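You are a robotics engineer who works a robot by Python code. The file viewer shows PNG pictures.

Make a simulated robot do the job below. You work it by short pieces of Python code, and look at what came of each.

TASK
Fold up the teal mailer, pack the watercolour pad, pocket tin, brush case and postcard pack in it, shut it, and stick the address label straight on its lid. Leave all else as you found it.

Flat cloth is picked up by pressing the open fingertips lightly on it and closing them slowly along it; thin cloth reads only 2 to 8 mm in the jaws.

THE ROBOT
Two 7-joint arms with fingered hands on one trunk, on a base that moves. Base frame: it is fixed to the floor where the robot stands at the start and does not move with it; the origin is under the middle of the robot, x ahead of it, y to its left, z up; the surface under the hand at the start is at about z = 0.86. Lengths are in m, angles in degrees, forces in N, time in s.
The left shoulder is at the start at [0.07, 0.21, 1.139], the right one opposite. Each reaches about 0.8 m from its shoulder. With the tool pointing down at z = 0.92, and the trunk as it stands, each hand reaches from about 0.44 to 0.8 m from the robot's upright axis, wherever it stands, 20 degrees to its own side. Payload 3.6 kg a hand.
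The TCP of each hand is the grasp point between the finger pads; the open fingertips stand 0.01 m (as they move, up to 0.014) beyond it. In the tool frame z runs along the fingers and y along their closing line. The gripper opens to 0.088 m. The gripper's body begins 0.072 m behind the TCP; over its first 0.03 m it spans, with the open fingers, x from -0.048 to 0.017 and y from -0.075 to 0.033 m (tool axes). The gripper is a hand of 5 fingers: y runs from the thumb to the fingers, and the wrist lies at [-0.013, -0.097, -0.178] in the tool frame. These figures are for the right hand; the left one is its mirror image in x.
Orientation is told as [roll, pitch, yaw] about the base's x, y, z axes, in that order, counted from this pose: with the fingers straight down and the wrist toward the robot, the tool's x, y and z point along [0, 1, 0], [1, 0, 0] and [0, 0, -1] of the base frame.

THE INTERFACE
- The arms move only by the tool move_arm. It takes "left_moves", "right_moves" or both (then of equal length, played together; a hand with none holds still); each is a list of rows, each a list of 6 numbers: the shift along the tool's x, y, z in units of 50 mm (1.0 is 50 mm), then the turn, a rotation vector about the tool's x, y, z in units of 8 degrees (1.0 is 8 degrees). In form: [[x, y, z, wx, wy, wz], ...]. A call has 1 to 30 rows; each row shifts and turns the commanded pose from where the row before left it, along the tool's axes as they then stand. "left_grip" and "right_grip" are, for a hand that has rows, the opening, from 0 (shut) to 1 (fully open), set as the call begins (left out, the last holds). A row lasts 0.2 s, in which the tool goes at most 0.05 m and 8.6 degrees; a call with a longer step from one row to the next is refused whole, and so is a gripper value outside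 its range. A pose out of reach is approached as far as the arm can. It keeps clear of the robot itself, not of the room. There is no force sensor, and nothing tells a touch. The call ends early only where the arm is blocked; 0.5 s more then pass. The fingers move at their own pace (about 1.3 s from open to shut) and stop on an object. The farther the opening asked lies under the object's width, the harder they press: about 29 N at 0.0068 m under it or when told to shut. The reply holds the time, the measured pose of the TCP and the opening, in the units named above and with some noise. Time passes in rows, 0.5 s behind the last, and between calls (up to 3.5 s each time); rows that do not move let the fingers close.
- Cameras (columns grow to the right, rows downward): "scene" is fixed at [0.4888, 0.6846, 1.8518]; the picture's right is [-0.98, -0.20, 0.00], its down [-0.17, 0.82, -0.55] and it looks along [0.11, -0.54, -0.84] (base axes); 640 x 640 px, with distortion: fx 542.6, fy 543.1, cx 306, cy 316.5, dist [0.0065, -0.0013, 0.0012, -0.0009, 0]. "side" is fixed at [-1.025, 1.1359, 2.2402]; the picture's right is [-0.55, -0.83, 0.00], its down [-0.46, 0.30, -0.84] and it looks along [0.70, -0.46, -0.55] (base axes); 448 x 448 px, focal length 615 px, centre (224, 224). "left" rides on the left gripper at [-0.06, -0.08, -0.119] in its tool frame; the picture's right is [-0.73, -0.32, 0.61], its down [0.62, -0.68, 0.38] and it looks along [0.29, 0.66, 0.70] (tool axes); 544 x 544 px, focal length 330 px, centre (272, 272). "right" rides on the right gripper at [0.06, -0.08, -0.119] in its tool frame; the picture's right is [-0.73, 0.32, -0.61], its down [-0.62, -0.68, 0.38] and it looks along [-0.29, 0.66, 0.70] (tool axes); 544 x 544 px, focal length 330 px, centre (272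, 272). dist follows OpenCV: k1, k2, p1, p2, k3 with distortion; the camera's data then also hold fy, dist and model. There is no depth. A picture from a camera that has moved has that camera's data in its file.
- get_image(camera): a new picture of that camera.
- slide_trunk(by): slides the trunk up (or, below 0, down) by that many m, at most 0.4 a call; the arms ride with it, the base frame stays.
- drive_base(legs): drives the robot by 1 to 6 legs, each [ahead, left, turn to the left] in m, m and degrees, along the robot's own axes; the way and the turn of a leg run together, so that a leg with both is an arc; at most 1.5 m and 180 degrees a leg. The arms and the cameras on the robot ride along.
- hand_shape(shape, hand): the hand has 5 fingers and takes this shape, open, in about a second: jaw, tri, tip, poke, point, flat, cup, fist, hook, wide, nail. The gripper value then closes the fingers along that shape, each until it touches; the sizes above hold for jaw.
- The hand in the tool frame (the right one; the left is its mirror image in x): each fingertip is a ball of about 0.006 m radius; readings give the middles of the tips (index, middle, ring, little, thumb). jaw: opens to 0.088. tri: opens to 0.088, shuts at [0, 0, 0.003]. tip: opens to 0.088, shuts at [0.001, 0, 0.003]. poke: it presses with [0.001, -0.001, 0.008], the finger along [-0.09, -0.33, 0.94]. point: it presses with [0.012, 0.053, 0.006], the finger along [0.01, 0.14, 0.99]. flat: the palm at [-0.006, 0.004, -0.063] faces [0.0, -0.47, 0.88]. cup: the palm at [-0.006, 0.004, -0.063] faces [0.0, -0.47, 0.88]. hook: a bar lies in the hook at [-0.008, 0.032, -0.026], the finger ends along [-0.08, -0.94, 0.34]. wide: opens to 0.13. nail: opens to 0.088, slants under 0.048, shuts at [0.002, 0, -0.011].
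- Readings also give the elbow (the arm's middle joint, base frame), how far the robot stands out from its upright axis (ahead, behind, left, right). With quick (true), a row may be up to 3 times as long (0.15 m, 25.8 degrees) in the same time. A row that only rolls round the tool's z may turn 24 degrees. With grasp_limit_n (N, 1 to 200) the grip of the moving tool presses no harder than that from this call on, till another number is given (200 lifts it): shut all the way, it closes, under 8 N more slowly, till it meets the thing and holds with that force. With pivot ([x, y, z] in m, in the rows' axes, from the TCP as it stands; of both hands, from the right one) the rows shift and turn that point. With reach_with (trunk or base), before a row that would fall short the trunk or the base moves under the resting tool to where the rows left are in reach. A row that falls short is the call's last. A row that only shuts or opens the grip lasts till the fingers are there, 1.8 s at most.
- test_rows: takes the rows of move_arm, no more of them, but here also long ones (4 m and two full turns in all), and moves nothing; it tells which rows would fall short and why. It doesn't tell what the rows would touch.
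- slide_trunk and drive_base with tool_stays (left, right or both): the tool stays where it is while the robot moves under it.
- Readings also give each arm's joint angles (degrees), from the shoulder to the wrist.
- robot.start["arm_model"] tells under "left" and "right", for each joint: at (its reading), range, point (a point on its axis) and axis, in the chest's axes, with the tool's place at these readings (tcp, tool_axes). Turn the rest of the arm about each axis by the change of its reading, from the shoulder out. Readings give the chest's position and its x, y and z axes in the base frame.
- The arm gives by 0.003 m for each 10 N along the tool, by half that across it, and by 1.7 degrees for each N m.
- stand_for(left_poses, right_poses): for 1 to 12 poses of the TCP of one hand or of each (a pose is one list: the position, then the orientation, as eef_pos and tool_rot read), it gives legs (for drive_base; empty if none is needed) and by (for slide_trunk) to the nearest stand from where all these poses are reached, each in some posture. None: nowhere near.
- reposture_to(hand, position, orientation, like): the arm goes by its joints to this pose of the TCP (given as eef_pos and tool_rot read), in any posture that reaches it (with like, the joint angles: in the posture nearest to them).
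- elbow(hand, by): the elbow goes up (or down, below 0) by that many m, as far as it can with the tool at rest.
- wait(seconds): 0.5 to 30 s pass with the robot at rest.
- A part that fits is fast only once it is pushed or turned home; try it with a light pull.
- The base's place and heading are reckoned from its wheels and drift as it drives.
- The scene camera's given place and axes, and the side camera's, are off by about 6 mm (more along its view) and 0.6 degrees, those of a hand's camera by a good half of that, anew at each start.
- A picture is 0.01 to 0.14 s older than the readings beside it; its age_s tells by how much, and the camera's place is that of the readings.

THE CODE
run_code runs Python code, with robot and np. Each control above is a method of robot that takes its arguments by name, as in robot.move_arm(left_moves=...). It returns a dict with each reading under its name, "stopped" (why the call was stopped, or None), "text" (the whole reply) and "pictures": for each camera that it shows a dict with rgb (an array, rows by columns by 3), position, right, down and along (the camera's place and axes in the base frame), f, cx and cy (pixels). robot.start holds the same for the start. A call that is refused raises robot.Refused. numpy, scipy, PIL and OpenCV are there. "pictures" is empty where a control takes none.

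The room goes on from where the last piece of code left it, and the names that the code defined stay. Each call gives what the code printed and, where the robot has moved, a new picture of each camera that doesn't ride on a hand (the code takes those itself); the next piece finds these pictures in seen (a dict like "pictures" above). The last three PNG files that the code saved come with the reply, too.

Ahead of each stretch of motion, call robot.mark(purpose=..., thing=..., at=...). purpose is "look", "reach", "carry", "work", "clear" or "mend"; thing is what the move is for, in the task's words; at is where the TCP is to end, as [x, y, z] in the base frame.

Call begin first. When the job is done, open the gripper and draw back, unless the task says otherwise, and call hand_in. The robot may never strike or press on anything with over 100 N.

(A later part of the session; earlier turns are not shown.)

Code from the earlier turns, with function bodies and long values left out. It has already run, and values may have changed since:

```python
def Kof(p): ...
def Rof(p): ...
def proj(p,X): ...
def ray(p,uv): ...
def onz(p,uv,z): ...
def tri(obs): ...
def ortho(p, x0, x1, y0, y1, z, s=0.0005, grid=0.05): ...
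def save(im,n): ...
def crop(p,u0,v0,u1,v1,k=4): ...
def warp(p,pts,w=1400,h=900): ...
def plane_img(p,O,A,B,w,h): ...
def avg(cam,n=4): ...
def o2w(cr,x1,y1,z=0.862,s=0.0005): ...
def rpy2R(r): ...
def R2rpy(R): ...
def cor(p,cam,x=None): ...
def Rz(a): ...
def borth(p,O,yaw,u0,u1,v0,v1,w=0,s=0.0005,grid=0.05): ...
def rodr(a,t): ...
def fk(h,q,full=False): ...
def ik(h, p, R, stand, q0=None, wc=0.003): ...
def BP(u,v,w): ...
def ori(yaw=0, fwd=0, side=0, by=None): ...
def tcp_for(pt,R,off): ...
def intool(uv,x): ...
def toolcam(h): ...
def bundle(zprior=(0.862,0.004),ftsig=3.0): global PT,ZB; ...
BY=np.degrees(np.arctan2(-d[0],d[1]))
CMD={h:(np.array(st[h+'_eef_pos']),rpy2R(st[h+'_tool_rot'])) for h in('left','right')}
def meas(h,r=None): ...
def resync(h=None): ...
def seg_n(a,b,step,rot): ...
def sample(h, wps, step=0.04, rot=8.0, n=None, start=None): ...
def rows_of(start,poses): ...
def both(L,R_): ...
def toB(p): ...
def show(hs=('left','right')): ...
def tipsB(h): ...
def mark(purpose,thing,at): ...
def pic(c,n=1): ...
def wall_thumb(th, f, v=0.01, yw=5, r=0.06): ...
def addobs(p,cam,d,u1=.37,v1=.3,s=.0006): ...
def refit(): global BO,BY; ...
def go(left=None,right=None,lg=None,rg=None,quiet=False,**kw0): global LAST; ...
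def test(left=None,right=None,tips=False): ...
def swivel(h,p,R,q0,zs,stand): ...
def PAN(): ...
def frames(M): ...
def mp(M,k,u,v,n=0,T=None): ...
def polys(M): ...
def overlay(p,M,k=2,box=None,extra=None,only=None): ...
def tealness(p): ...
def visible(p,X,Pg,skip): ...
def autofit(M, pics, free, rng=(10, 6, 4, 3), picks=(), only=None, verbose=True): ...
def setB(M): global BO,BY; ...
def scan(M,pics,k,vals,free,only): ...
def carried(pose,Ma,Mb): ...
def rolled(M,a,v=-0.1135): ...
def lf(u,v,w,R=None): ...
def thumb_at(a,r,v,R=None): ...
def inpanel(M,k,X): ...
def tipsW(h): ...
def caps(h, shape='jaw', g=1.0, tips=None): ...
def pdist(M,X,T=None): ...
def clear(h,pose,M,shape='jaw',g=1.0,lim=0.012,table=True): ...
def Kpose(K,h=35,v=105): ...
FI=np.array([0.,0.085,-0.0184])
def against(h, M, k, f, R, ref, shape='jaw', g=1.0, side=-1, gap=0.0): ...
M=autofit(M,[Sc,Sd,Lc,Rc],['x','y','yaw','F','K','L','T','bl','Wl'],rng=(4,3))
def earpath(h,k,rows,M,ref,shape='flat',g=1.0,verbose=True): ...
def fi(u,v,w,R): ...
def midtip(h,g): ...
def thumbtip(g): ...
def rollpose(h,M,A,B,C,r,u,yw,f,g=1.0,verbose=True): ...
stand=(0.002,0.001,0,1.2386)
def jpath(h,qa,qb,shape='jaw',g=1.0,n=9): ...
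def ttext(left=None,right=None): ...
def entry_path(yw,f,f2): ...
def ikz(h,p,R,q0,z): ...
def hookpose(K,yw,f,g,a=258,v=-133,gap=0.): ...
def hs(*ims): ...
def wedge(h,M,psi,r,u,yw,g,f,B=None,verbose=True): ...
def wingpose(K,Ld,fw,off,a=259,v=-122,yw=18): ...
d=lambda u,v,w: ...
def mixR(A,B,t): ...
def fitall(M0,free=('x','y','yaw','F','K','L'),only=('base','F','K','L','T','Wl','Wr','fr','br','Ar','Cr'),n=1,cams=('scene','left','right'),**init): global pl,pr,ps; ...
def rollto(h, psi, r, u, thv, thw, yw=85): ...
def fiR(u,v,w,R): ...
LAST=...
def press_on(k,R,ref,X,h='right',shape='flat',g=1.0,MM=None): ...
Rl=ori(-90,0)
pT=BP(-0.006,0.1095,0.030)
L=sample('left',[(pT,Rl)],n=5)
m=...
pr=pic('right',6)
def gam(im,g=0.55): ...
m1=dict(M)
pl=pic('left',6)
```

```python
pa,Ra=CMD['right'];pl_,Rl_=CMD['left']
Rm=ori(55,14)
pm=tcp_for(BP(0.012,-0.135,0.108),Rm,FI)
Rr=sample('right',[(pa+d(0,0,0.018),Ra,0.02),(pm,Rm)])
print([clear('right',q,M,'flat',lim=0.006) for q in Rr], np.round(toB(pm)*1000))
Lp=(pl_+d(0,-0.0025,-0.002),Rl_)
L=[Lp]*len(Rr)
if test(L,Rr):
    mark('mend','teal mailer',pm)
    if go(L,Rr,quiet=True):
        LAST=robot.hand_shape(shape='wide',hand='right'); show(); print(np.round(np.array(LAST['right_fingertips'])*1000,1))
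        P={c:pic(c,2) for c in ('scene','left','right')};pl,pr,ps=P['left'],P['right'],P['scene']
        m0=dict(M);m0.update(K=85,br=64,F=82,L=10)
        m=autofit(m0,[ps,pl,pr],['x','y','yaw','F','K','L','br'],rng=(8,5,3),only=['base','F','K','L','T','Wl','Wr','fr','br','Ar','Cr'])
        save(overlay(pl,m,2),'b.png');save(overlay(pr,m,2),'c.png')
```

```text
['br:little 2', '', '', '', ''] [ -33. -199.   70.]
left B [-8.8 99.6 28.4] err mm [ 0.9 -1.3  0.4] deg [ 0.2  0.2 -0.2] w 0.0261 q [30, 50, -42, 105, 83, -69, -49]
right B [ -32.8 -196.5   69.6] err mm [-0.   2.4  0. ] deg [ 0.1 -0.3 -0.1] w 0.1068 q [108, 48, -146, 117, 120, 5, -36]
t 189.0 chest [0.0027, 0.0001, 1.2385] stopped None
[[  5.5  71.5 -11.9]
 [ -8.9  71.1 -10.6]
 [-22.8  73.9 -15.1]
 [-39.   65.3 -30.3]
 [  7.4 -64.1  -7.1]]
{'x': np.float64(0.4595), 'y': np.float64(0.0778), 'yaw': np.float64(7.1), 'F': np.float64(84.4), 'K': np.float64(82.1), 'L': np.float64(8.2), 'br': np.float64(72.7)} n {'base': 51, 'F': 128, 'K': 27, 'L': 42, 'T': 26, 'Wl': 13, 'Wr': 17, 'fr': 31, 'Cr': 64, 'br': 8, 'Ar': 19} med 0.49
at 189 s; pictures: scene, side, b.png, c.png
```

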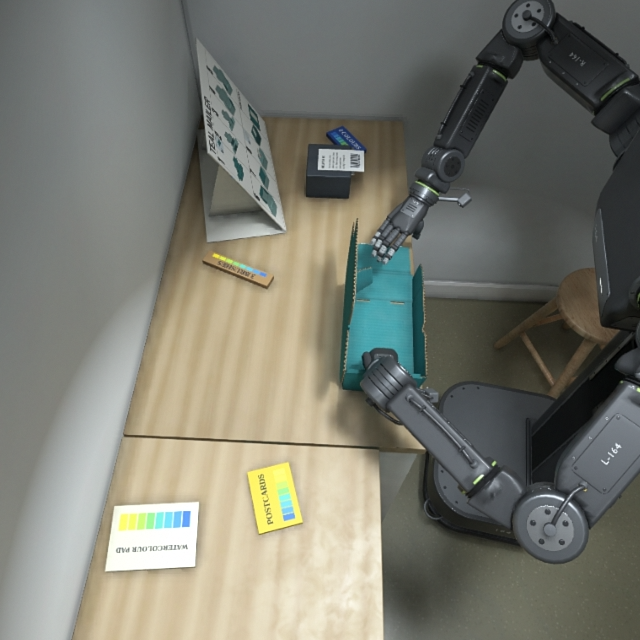

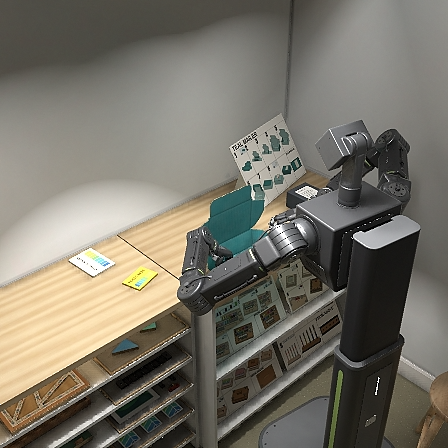

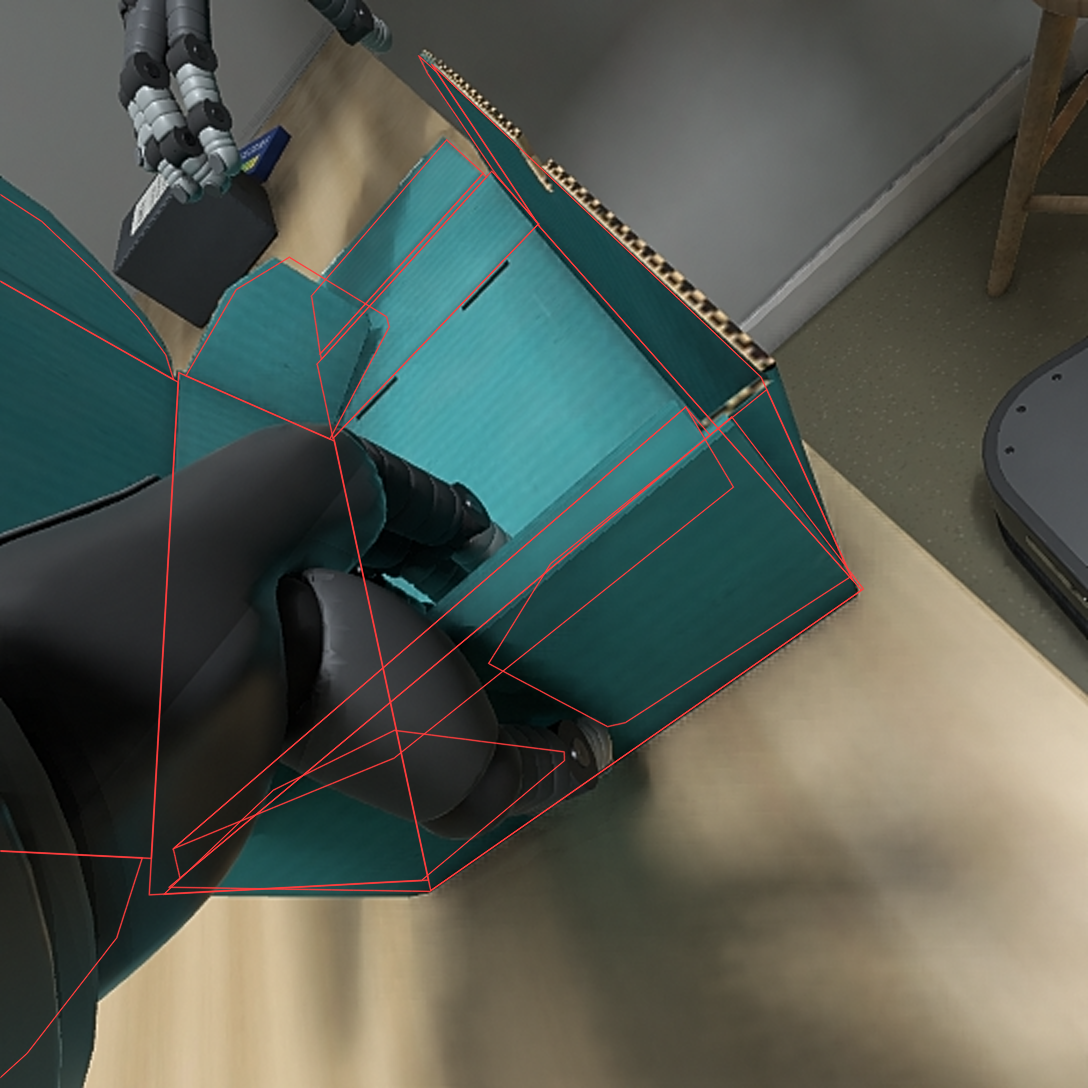

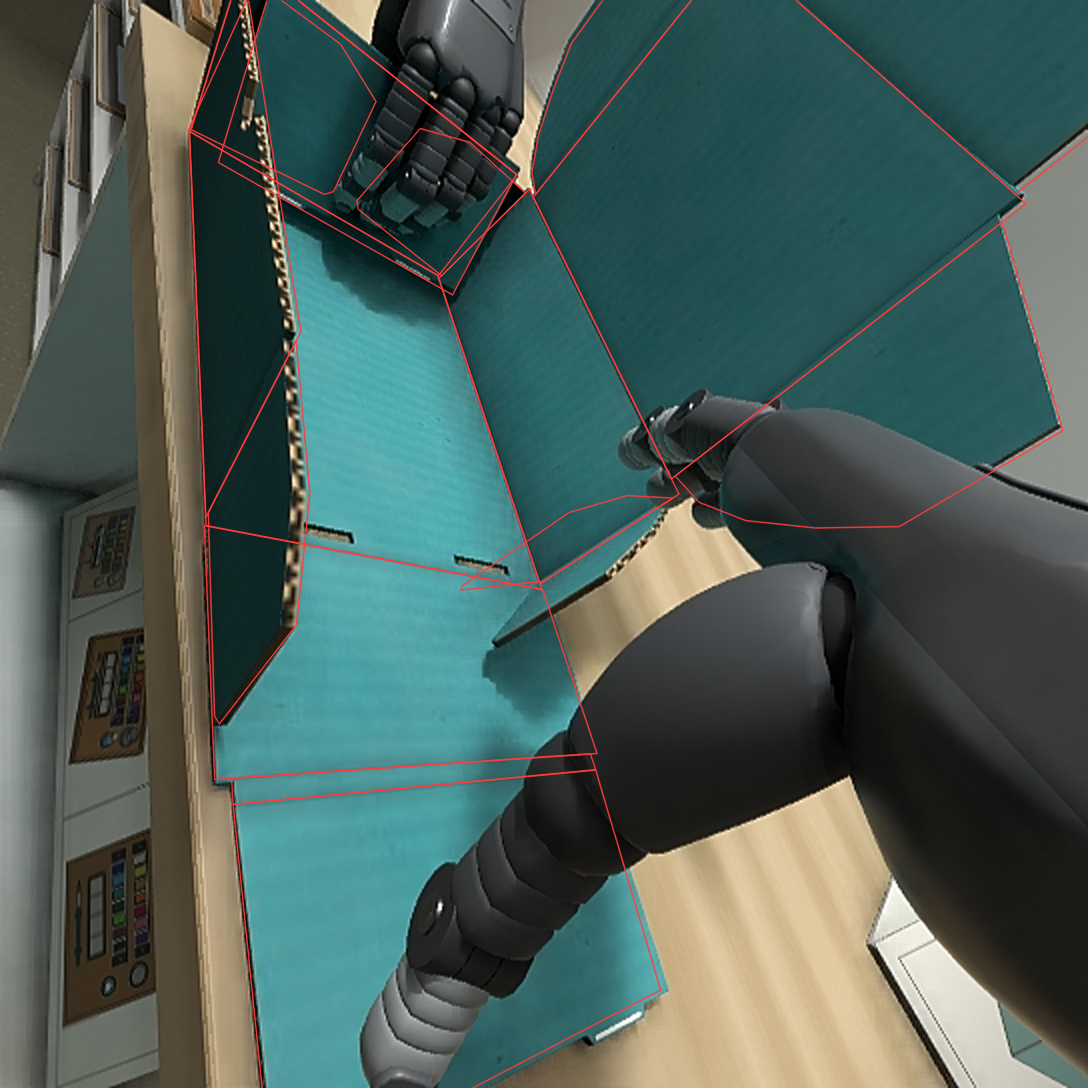

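```python
M.update(m); setB(M)
def onB(p,uv,ax,val):
    o=toB(p['position']);dv=Rz(BY).T@ray(p,np.array(uv,float))[0];t=(val/1e3-o[ax])/dv[ax];return (o+t*dv)*1000
pl=pic('left',6);pr=pic('right',6)
save(gam(crop(pl,325,165,445,305,8),0.7),'b.png')
save(gam(crop(pr,215,60,295,160,10),0.55),'c.png')
for uv in [(494,644),(606,578)]: print('ear',onB(pr,np.array(uv)/2-.25,2,13),onB(pr,np.array(uv)/2-.25,2,62))
for uv in [(325,372),(818,1020)]: print('A edge',onB(pl,np.array(uv)/8+[325,165]-.44,1,114.7))
for uv in [(490,130),(768,945)]: print('F edge',onB(pl,np.array(uv)/8+[325,165]-.44,1,111.7))
```

```text
ear [  18.48178906 -152.57813438   13.        ] [ -32.64744495 -181.90003607   62.        ]
ear [ 104.27477171 -110.59981061   13.        ] [  25.33533582 -153.52918487   62.        ]
A edge [-71.85739311 114.7         75.00474153]
A edge [-71.45352427 114.7          6.11645238]
F edge [-81.52997678 111.7         75.92273914]
F edge [-71.96956833 111.7         10.81466727]
at 189 s; pictures: b.png, c.png
```

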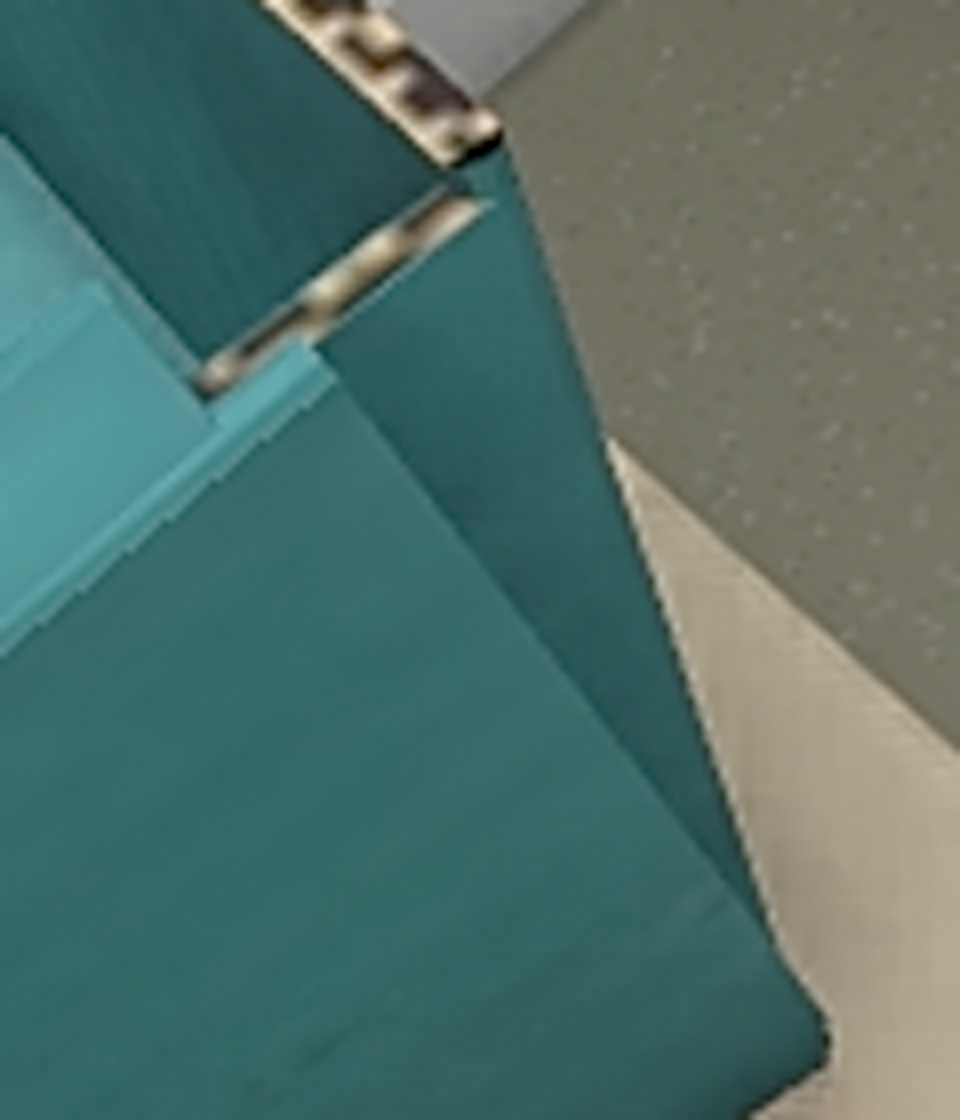

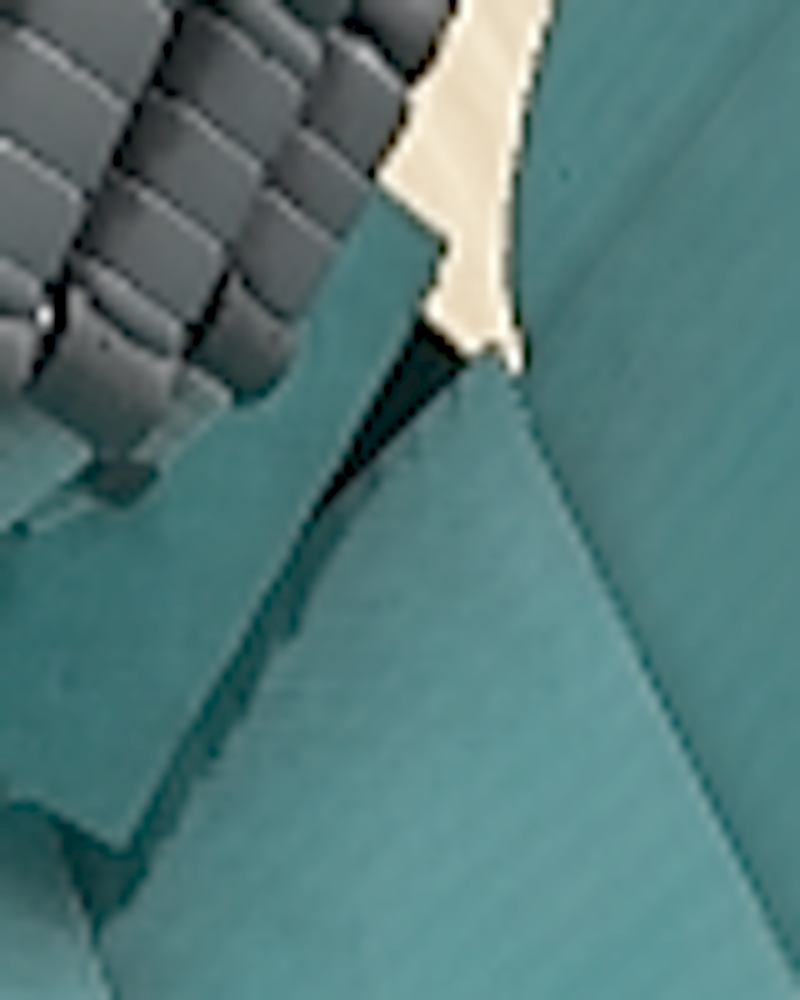

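```python
M.update(F=82,K=82,br=52)
_caps=caps
WT=np.array([[5.5,71.5,-11.9],[-8.9,71.1,-10.6],[-22.8,73.9,-15.1],[-39,65.3,-30.3],[7.4,-68,-8]])*1e-3
def caps(h,shape='jaw',g=1.0,tips=None):
    if shape!='wide': return _caps(h,shape,g)
    C=[];mcp=np.array([[.006,.012,-.068],[-.011,.014,-.069],[-.026,.012,-.069],[-.039,.008,-.069]]);tb=np.array([.008,-.03,-.088])
    T=WT
    for i,n in enumerate(['index','middle','ring','little']):
        dd=T[i]-mcp[i];nb=np.array([0,dd[2],-dd[1]]);nb/=np.linalg.norm(nb);pip=mcp[i]+dd*.52+nb*.010;C+=[(n+'P',mcp[i],pip,.009,.008),(n,pip,T[i],.0075,.006)]
    tm=tb+(T[4]-tb)*.42+np.array([0,-.006,0]);C+=[('thenar',tb,tm,.019,.014),('thumb',tm,T[4],.0095,.0062)]
    for x in(.003,-.015,-.032): C.append(('palm',np.array([x,-.04,-.112]),np.array([x,.012,-.076]),.017,.014))
    C+=[('wrist',np.array([-.013,-.062,-.133]),np.array([-.013,-.097,-.178]),.036,.04),('cam',np.array([.062,-.086,-.126]),np.array([.07,-.1,-.142]),.018,.018),('brk',np.array([.02,-.07,-.135]),np.array([.06,-.09,-.135]),.008,.008)]
    mi=np.array([-1,1,1]) if h=='left' else np.ones(3);N=[];X=[];r=[]
    for n,a,b,ra,rb in C:
        k=max(3,int(np.linalg.norm(b-a)/.005)+1)
        for t in np.linspace(0,1,k): N.append(n);X.append((a+(b-a)*t)*mi);r.append(ra+(rb-ra)*t)
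    return np.array(N),np.array(X),np.array(r)
GR=(WT[0]+WT[1])/2
Xe=mp(M,'br',72+69.7,-(110.5+32)); print(toB(Xe)*1000)
Rx=ori(-6,-5)
pX=tcp_for(Xe+[0,0,0.0046],Rx,GR)
print(np.round(toB(pX)*1000),np.round(toB(pX+Rx@WT[4])*1000),clear('right',(pX,Rx),M,'wide',lim=0.012))
pa,Ra=CMD['right']
preX=(pX+d(-0.004,-0.003,0.016),Rx)
Rr=sample('right',[(BP(-0.022,-0.175,0.096),ori(32,0)),preX])
print([clear('right',q,M,'wide',lim=0.006) for q in Rr])
print(test(None,Rr+[(pX,Rx)]))
```

```text
[  56.72942475 -130.20116721   71.6311212 ]
[ -15. -121.   71.] [ -81. -107.   85.] F:thumb 5, br:middle -1, fr:thumb 8
['', '', '', '', '', '', '', '', '']
right hand would fall short: row 1, 2, 3, 4, 5, 6, 7, 8, 9 (row 1: joint 3 at its end (1 is at the shoulder); short by 0.008 m and 6.0 degrees; another posture of the arm reaches the last pose; with reach_with the robot looks for a place from which the rows are in reach)
False
at 189 s; pictures: scene, side
```

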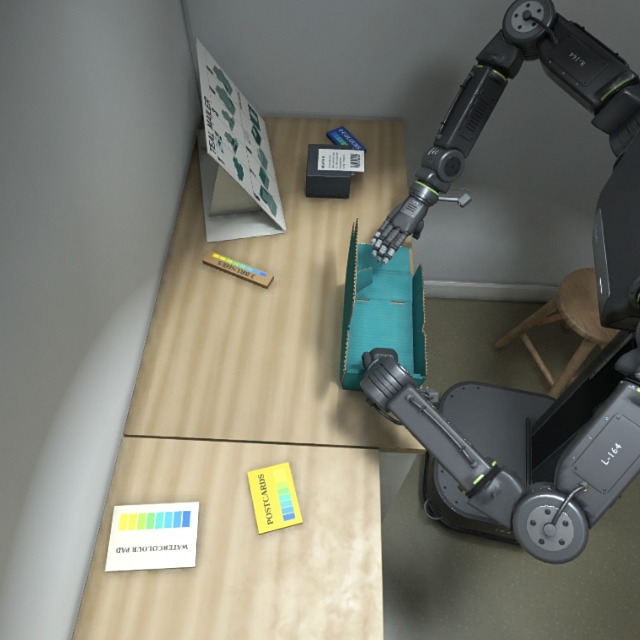

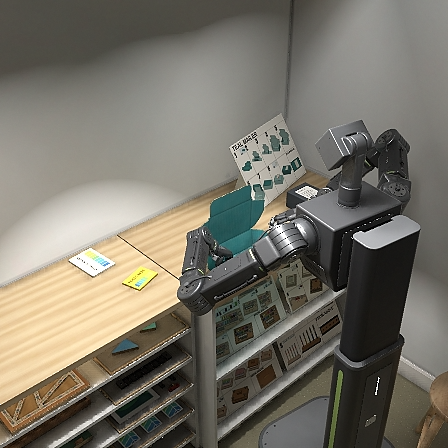

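```python
q=np.array(LAST['right_joint angles'])
swivel('right',*CMD['right'],q,[1.28,1.24,1.2,1.16,1.12,1.08,1.04,1.0],stand)
print('goal')
swivel('right',pX,Rx,[82,13,-123,118,24,-76,114],[1.32,1.28,1.24,1.2,1.16,1.12,1.08,1.04],stand)
print('mid')
swivel('right',BP(-0.022,-0.175,0.096),ori(32,0),[82,13,-123,118,24,-76,114],[1.28,1.24,1.2,1.16,1.12,1.08,1.04],stand)
```

```text
1.28 [ 107.   49. -145.  116.  116.    4.  -33.] [ 0.28 -0.43  0.04]
1.24 [  96.   56. -128.  116.   76.   -8.    1.] [ 0.26 -0.45  0.  ]
1.2 [  80.   61. -109.  116.   80.  -17.   -8.] [ 0.24 -0.46 -0.04]
1.16 [ 62.  62. -86. 116.  79. -26. -13.] [ 0.22 -0.47 -0.08]
1.12 [ 44.  60. -65. 116.  77. -35. -17.] [ 0.2  -0.46 -0.12]
1.08 [ 30.  55. -47. 116.  74. -45. -21.] [ 0.18 -0.45 -0.16]
1.04 [ 20.  47. -32. 116.  71. -54. -25.] [ 0.17 -0.42 -0.2 ]
1.0 [ 13.  37. -20. 116.  66. -66. -30.] [ 0.15 -0.39 -0.24]
goal
1.32 [ 109.   15. -135.  116.   51.  -55.  118.] [ 0.36 -0.27  0.08]
1.28 [ 101.   22. -126.  116.   49.  -63.  110.] [ 0.36 -0.3   0.04]
1.24 [  93.   27. -116.  116.   46.  -70.  103.] [ 0.35 -0.33  0.  ]
1.2 [  84.   30. -106.  116.   43.  -77.   96.] [ 0.34 -0.34 -0.04]
1.16 [ 74.  31. -95. 116.  39. -83.  89.] [ 0.33 -0.35 -0.08]
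1.12 [ 64.  31. -84. 116.  35. -88.  82.] [ 0.32 -0.35 -0.12]
1.08 [ 54.  30. -73. 116.  29. -93.  74.] [ 0.3  -0.34 -0.16]
1.04 [ 43.  26. -62. 116.  23. -98.  65.] [ 0.27 -0.32 -0.2 ]
mid
1.28 [ 104.   45. -128.  122.   47.  -36.   62.] [ 0.3  -0.41  0.04]
1.24 [  93.   49. -114.  122.   49.  -43.   53.] [ 0.29 -0.42  0.  ]
1.2 [  81.   52. -100.  122.   50.  -50.   45.] [ 0.28 -0.43 -0.04]
1.16 [ 67.  52. -84. 122.  50. -56.  38.] [ 0.26 -0.43 -0.08]
1.12 [ 54.  50. -69. 122.  49. -63.  31.] [ 0.25 -0.43 -0.12]
1.08 [ 42.  46. -55. 122.  47. -70.  25.] [ 0.24 -0.41 -0.16]
1.04 [ 33.  39. -42. 122.  44. -77.  17.] [ 0.22 -0.39 -0.2 ]
at 189 s; pictures: none, as the robot has not moved
```

```python
mark('mend','teal mailer',pX)
LAST=robot.elbow(hand='right',by=-0.07); show(['right'])
Rr=sample('right',[(BP(-0.022,-0.175,0.096),ori(32,0)),preX])
if test(None,Rr+[(pX,Rx)]):
    go(None,Rr,rg=1.0,quiet=True); show(); print(np.round(np.array(LAST['right_fingertips'])*1000,1)); print(np.round(tipsB('right')*1000,1))
    P={c:pic(c,2) for c in ('scene','left','right')};pl,pr,ps=P['left'],P['right'],P['scene']
    m=autofit(M,[ps,pl,pr],['x','y','yaw','F','K','L','br'],rng=(5,3),only=['base','F','K','L','T','Wl','Wr','fr','br','Ar','Cr'])
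    save(overlay(pl,m,3,(0,0,300,300),extra=tipsW('right')),'b.png');save(overlay(pr,m,2,extra=tipsW('right')),'c.png')
```

```text
right B [ -31.4 -195.2   69.6] err mm [0.  2.6 0. ] deg [ 0.1 -0.2 -0.1] w 0.1295 q [107, 49, -144, 117, 127, 4, -44]
t 190.0 chest [0.0027, 0.0001, 1.2386] stopped None
right hand would fall short: row 1, 2, 3, 4, 5, 6, 7, 8, 9 (row 1: joint 3 at its end (1 is at the shoulder); short by 0.007 m and 5.0 degrees; another posture of the arm reaches the last pose; with reach_with the robot looks for a place from which the rows are in reach)
at 190 s; pictures: scene, side
```

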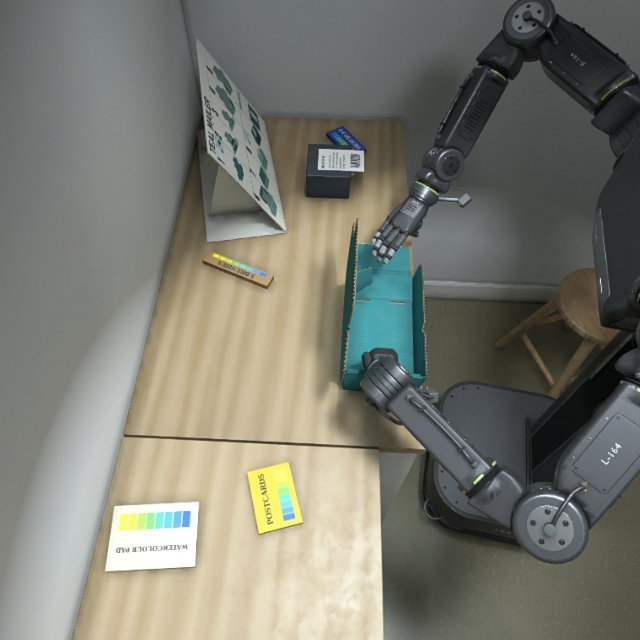

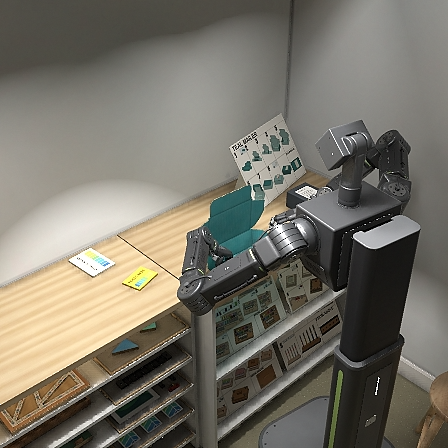

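```python
print(LAST['text'][:400])
qa=np.array(LAST['right_joint angles'])
WT=np.array(LAST['right_fingertips']);print(np.round(WT*1000,1));GR=(WT[0]+WT[1])/2
for pose,q0 in [((BP(-0.022,-0.175,0.100),ori(32,0)),[81,52,-100,122,50,-50,45]),((pX+d(-0.006,-0.012,0.024),Rx),[84,30,-106,116,43,-77,96])]:
    qb=ikz('right',pose[0],pose[1],q0,1.22);print(np.round(qb))
    jpath('right',qa,qb,'wide',1.0,n=9)
```

```text
time_s: 190.0
left_eef_pos: [0.441, 0.1769, 0.8921]
left_tool_rot: [-0.2, 0.2, -82.6]
left_width: 0.0261
left_shape: jaw
left_fingertips: [[-0.0045, 0.0195, 0.0027], [0.0092, 0.0208, 0.0031], [0.0225, 0.0194, -0.0002], [0.0357, 0.0191, -0.011], [-0.0002, -0.017, 0.0021]]
left_joint angles: [29.8, 50.3, -41.8, 104.8, 83.4, -68.6, -49.3]
left_elbow: [0.1932, 0.4358, 1.0637]
right_eef_pos: [0.4524, -
[[  4.2  69.6 -11.7]
 [ -8.9  71.1 -10.6]
 [-22.7  71.2 -15.2]
 [-38.3  65.  -31.1]
 [  0.2 -70.9 -12.6]]
[  87.   51. -106.  122.   51.  -47.   48.]
[   3. -159.   82.] low 0.062 [ 0.28 -0.43  1.28] 
[ -17. -137.   82.] low 0.067 [ 0.28 -0.43  1.27] 
[ -32. -123.   81.] low 0.072 [ 0.28 -0.43  1.26] 
[ -41. -116.   78.] low 0.076 [ 0.28 -0.43  1.26] 
[ -43. -116.   74.] low 0.081 [ 0.28 -0.43  1.25] 
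[ -36. -121.   73.] low 0.082 [ 0.29 -0.43  1.24] 
[ -22. -129.   75.] low 0.083 [ 0.29 -0.43  1.23] 
[  -1. -141.   82.] low 0.091 [ 0.28 -0.43  1.23] 
[  25. -156.   97.] low 0.106 [ 0.28 -0.43  1.22] 
[  88.   33. -106.  120.   46.  -77.   96.]
[   3. -159.   82.] low 0.062 [ 0.28 -0.43  1.28] 
[ -30. -129.   72.] low 0.066 [ 0.29 -0.42  1.28] 
[ -56. -114.   60.] low 0.069 [ 0.3  -0.41  1.27] 
[ -72. -111.   47.] low 0.052 [ 0.31 -0.4   1.26] F:index 8
[ -73. -116.   37.] low 0.039 [ 0.32 -0.39  1.25] F:index 8
[ -60. -125.   33.] low 0.034 [ 0.32 -0.38  1.25] 
[ -36. -134.   40.] low 0.04 [ 0.33 -0.37  1.24] 
[  -5. -141.   58.] low 0.061 [ 0.34 -0.36  1.23] br:ring 3
[  28. -147.   88.] low 0.095 [ 0.34 -0.35  1.22]
at 190 s; pictures: none, as the robot has not moved
```

```python
pm,Rm=BP(-0.022,-0.175,0.100),ori(32,0)
LAST=robot.reposture_to(hand='right',position=[float(x) for x in pm],orientation=[float(x) for x in R2rpy(Rm)],like=[87,51,-106,122,51,-47,48])
CMD['right']=(pm,Rm); show(['right'])
Xe=mp(M,'br',72+69.7,-(110.5+32)); Rx=ori(-6,-3)
pX=tcp_for(Xe+[0,0,0.0046],Rx,GR); preX=(pX+d(-0.004,-0.003,0.016),Rx)
print(np.round(toB(pX+Rx@WT[4])*1000),clear('right',(pX,Rx),M,'wide',lim=0.012))
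Rr=sample('right',[preX])
if test(None,Rr+[(pX,Rx)]):
    go(None,Rr,quiet=True); show(); print(np.round(tipsB('right')*1000,1))
    P={c:pic(c,2) for c in ('scene','left','right')};pl,pr,ps=P['left'],P['right'],P['scene']
    m=autofit(M,[ps,pl,pr],['x','y','yaw','F','K','L','br'],rng=(5,3),only=['base','F','K','L','T','Wl','Wr','fr','br','Ar','Cr'])
    save(overlay(pl,m,3,(0,0,300,300),extra=tipsW('right')),'b.png');save(overlay(pr,m,2,extra=tipsW('right')),'c.png')
```

```text
right B [ -21.7 -175.   100. ] err mm [ 0.3 -0.   0. ] deg [-0.2  0.1  0. ] w 0.1295 q [84, 51, -103, 123, 50, -49, 47]
t 192.0 chest [0.0032, -0.0003, 1.24] stopped None
[ -83. -113.   85.] F:thumb 5, br:middle -1, fr:thumb 7
left B [ -6.  100.6  28.3] err mm [ 1.  -1.3  0.3] deg [ 0.2  0.2 -0.2] w 0.026 q [30, 50, -42, 105, 83, -68, -49]
right B [ -18.7 -121.7   84.5] err mm [-1.2  1.8 -0.3] deg [ 0.  -0.1  0. ] w 0.1295 q [83, 31, -104, 120, 41, -80, 96]
t 193.6 chest [0.0034, 0.0, 1.2403] stopped None
[[  51.5 -124.8   92.7]
 [  51.5 -138.    91.5]
 [  51.7 -152.5   95.3]
 [  43.4 -166.7  112.3]
 [ -88.5 -114.2  100.7]]
{'x': np.float64(0.4612), 'y': np.float64(0.0782), 'yaw': np.float64(6.6), 'F': np.float64(82.9), 'K': np.float64(83.1), 'L': np.float64(5.8), 'br': np.float64(50.8)} n {'base': 21, 'F': 78, 'K': 26, 'L': 40, 'T': 27, 'Wl': 5, 'Wr': 20, 'br': 21, 'fr': 17, 'Ar': 11, 'Cr': 49} med 0.58
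at 194 s; pictures: scene, side, b.png, c.png
```

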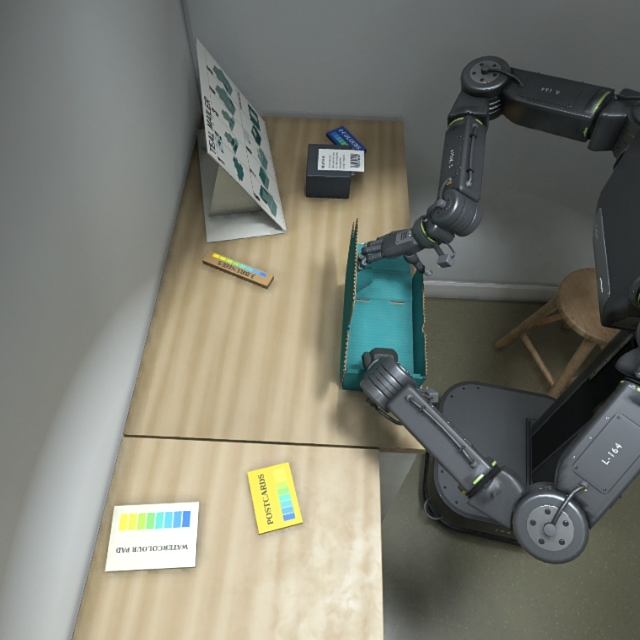

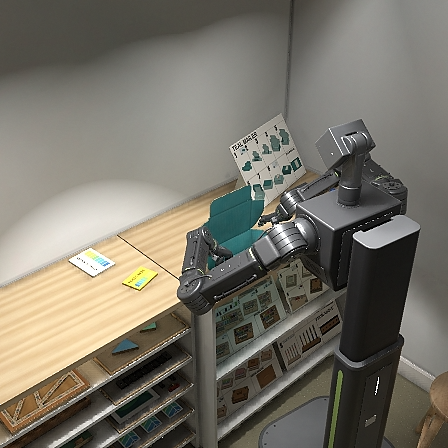

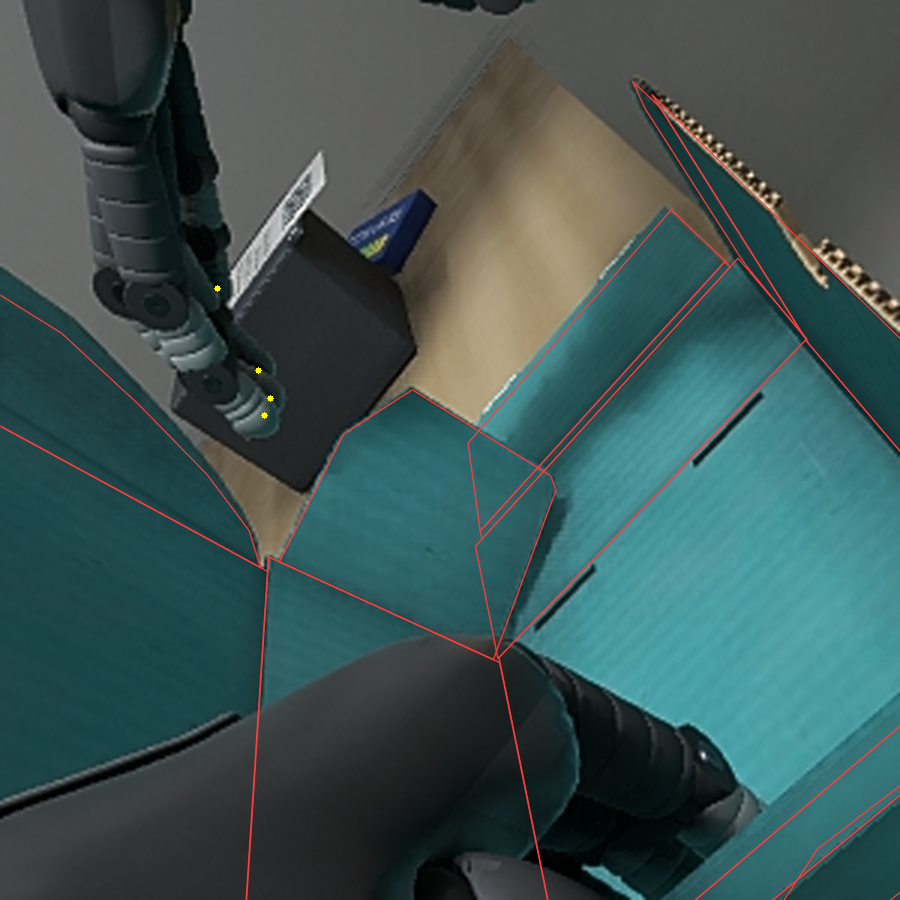

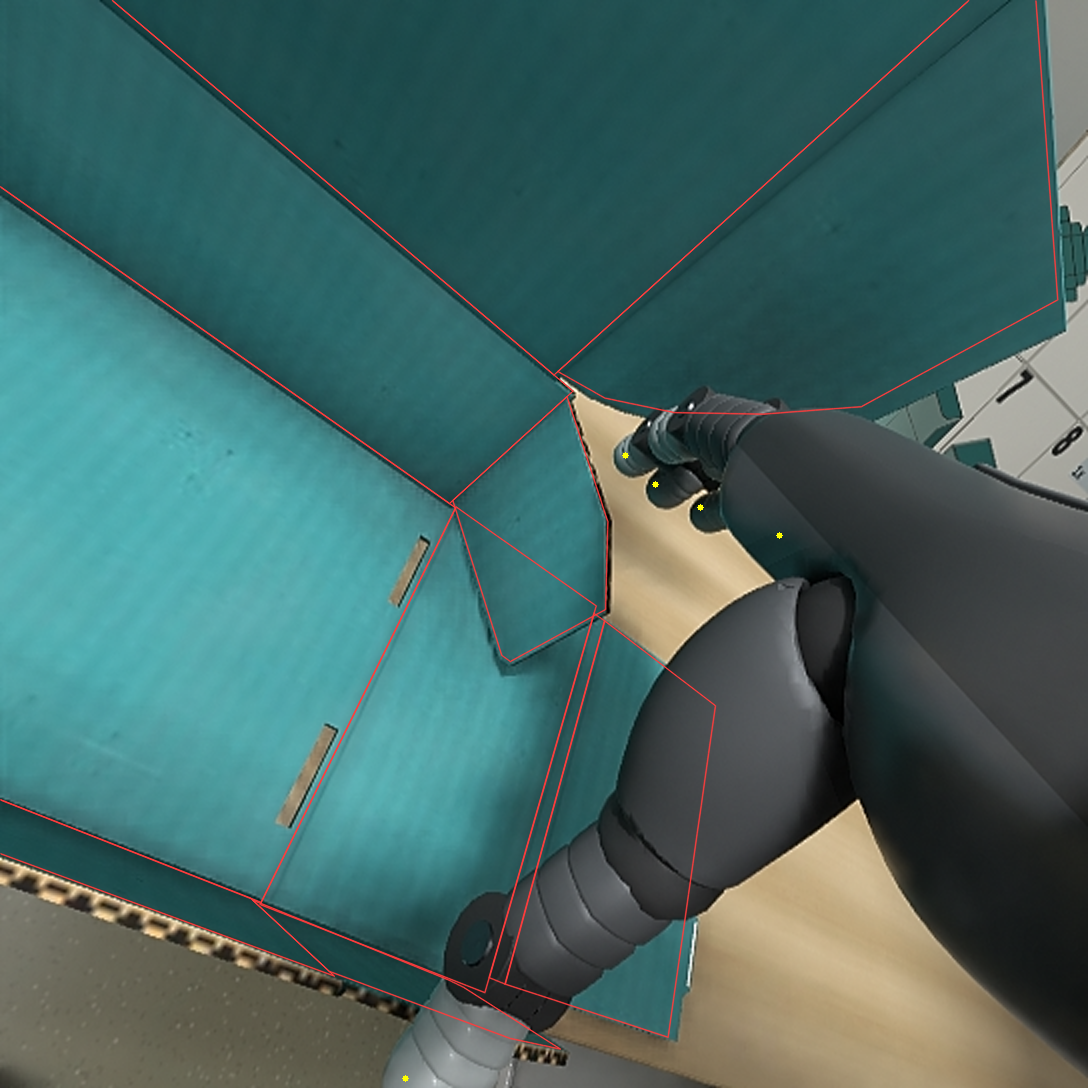

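```python
M.update(m);M.update(K=82.5,F=82.3); setB(M)
Xe=mp(M,'br',72+69.5,-(110.5+36)); Rx=ori(-8,1)
pX=tcp_for(Xe+[0,0,0.0046]+d(0.001,-0.0018,0),Rx,GR)
print(np.round(toB(Xe)*1000,1),np.round(toB(pX+Rx@WT[4])*1000),clear('right',(pX,Rx),M,'wide',lim=0.012))
Rr=sample('right',[(pX+d(0,0,0.008),Rx,0.01),(pX+d(0,0,-0.003),Rx,0.006)])
if test(None,Rr):
    mark('work','teal mailer',pX)
    go(None,Rr,quiet=True); show(); print(np.round(tipsB('right')*1000,1))
    P={c:pic(c,1) for c in ('scene','left','right')};pl,pr,ps=P['left'],P['right'],P['scene']
    save(overlay(pl,M,3,(0,0,300,300),extra=tipsW('right')),'b.png');save(overlay(pr,M,2,extra=tipsW('right')),'c.png')
```

```text
[  53.4 -133.3   71.6] [ -85. -113.   75.] F:thumb -3, br:index -1, fr:thumb -1
left B [ -8.7 100.5  28.3] err mm [ 0.9 -1.2  0.3] deg [ 0.1  0.2 -0.2] w 0.026 q [30, 50, -42, 105, 84, -68, -49]
right B [ -15.3 -123.    62.9] err mm [-0.6 -0.   2. ] deg [-0.1  0.2  0.2] w 0.13 q [87, 28, -113, 119, 36, -78, 107]
t 195.0 chest [0.0014, -0.0007, 1.2362] stopped None
[[  53.9 -127.3   77. ]
 [  53.8 -141.5   74.5]
 [  53.3 -155.9   78.5]
 [  43.5 -169.7   95. ]
 [ -86.1 -114.9   75.5]]
at 195 s; pictures: scene, side, b.png, c.png
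```

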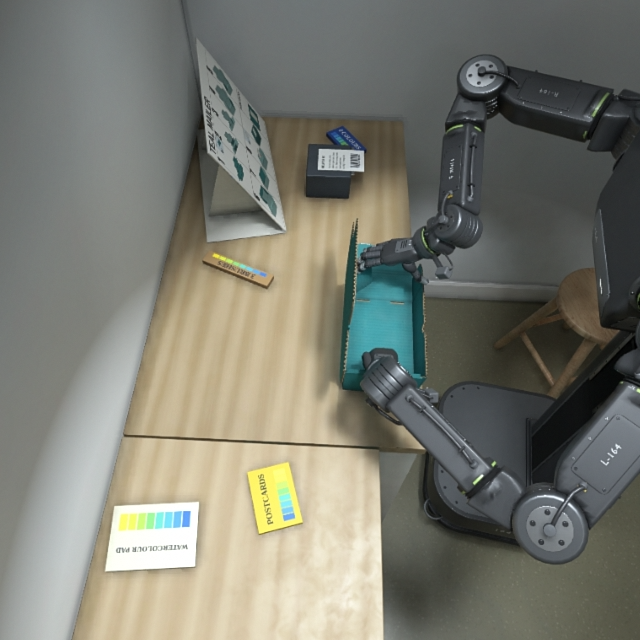

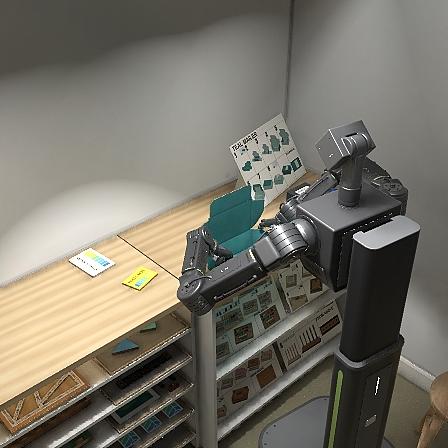

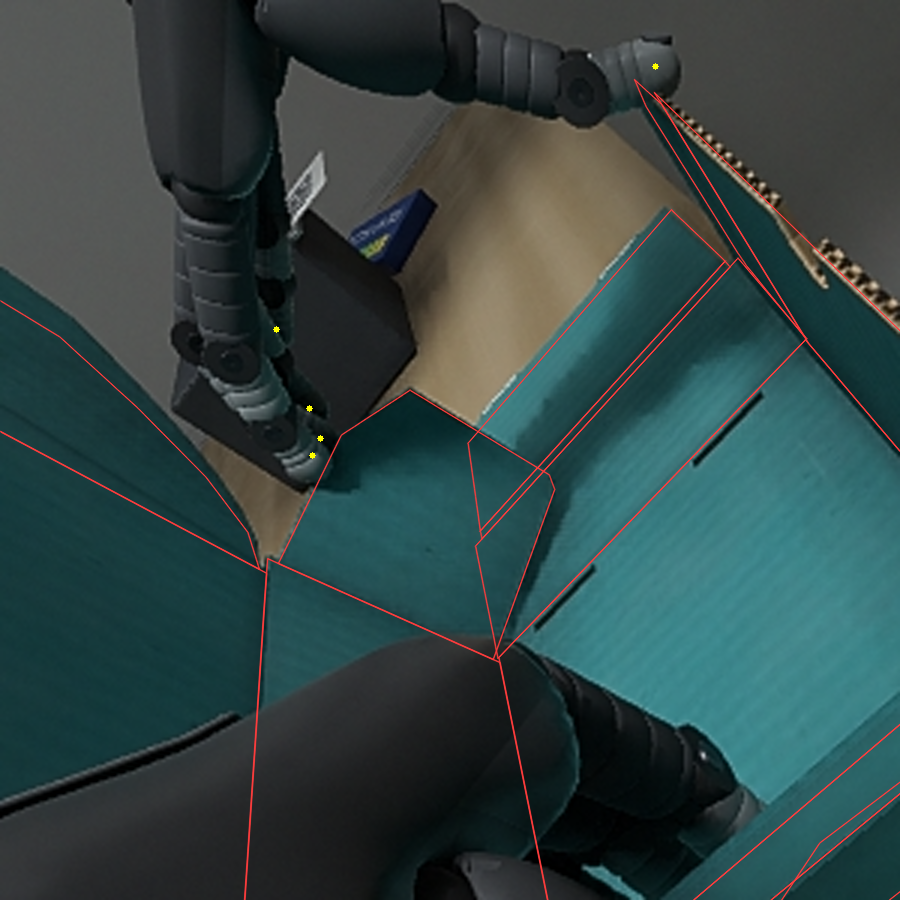

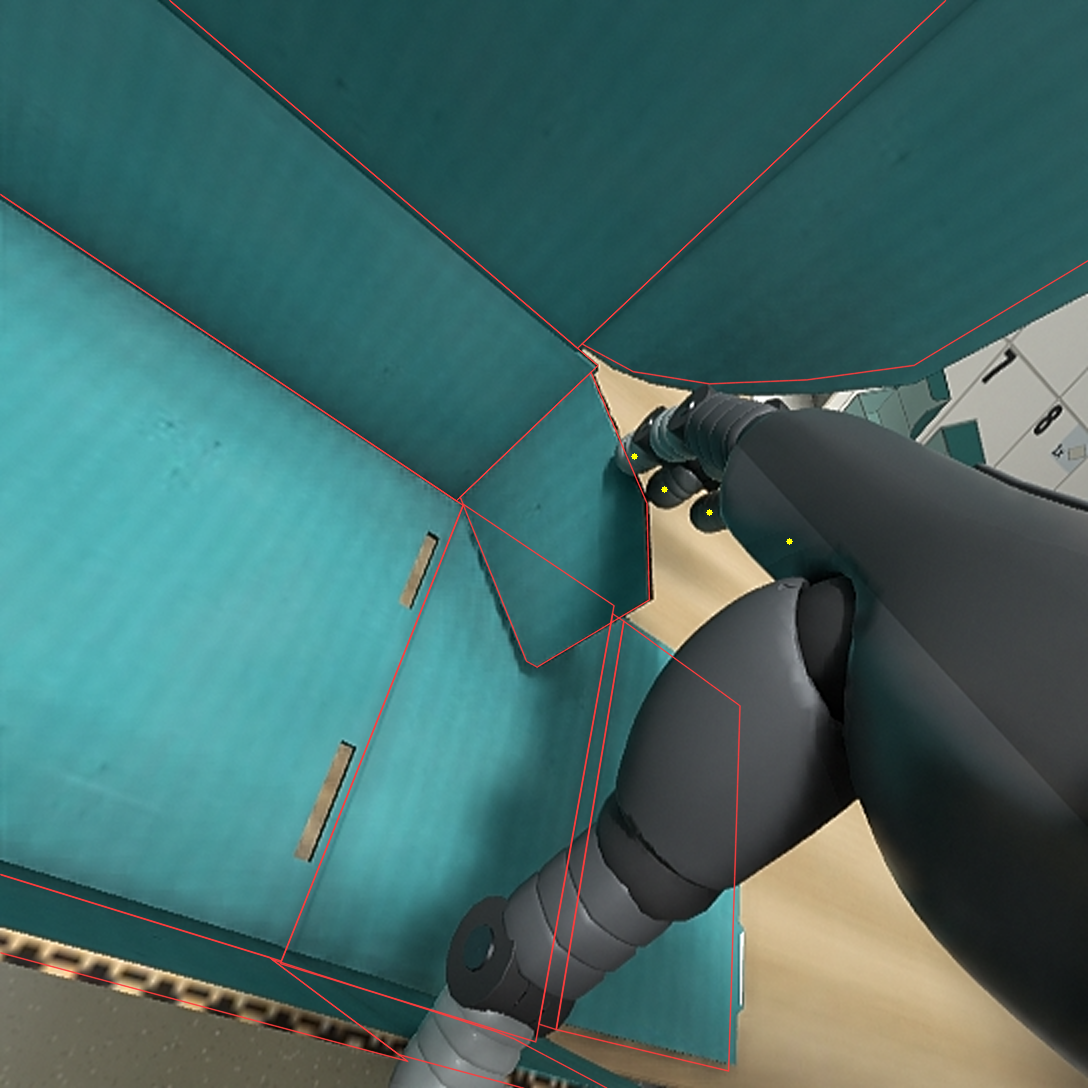

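```python
pl_,Rl_=CMD['left']
go(sample('left',[(pl_+d(0,-0.007,0.001),Rl_)],n=2),None,quiet=True,grasp_limit_n=4); print(np.round(np.array(LAST['left_fingertips'])*1000,1)[[1,4]])
gl=0.40
go(sample('left',[(pl_+d(0,-0.010,0.002),Rl_)],n=1),None,lg=gl,quiet=True); print(np.round(tipsB('left')*1000,1))
pa,Ra=CMD['right']
go(None,sample('right',[(pa+d(0,0,-0.001),Ra)],n=3),rg=0.87,quiet=True,grasp_limit_n=7)
show(); print(np.round(tipsB('right')*1000,1))
P={c:pic(c,1) for c in ('scene','left','right')};pl,pr,ps=P['left'],P['right'],P['scene']
m0=dict(M);m0.update(K=86,F=86)
m=autofit(m0,[ps,pl,pr],['x','y','yaw','F','K','L','br'],rng=(8,5,3),only=['base','F','K','L','T','Wl','Wr','fr','br','Ar','Cr'])
save(overlay(pl,m,2),'b.png');save(overlay(pr,m,2),'c.png')
```

```text
[[ 10.   20.1   2.8]
 [ -0.3 -19.9   3. ]]
[[-13.7  68.1  26.4]
 [  0.9  67.   26.2]
 [ 14.9  69.7  30. ]
 [ 26.9  70.7  38.8]
 [ -9.7 118.   26.7]]
left B [-9.9 92.3 28. ] err mm [-0.4  0.6 -2. ] deg [ 0.2  0.3 -0.1] w 0.0363 q [30, 49, -43, 105, 82, -68, -48]
right B [ -15.7 -122.1   63.8] err mm [-1.   0.9  3.9] deg [-0.2 -0.1 -0. ] w 0.1247 q [90, 26, -118, 119, 37, -76, 111]
t 198.3 chest [0.0014, 0.0021, 1.2391] stopped None
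[[  51.7 -126.9   74.7]
 [  51.3 -140.7   75.2]
 [  44.4 -154.2   73.3]
 [  36.3 -165.9   89.1]
 [ -83.5 -112.7   72.3]]
{'x': np.float64(0.4524), 'y': np.float64(0.075), 'yaw': np.float64(7.1), 'F': np.float64(96.9), 'K': np.float64(78.3), 'L': np.float64(10.0), 'br': np.float64(58.7)} n {'base': 64, 'F': 68, 'K': 35, 'L': 47, 'T': 28, 'Wl': 22, 'Wr': 21, 'br': 15, 'fr': 22, 'Cr': 36, 'Ar': 14} med 0.54
at 198 s; pictures: scene, side, b.png, c.png
```

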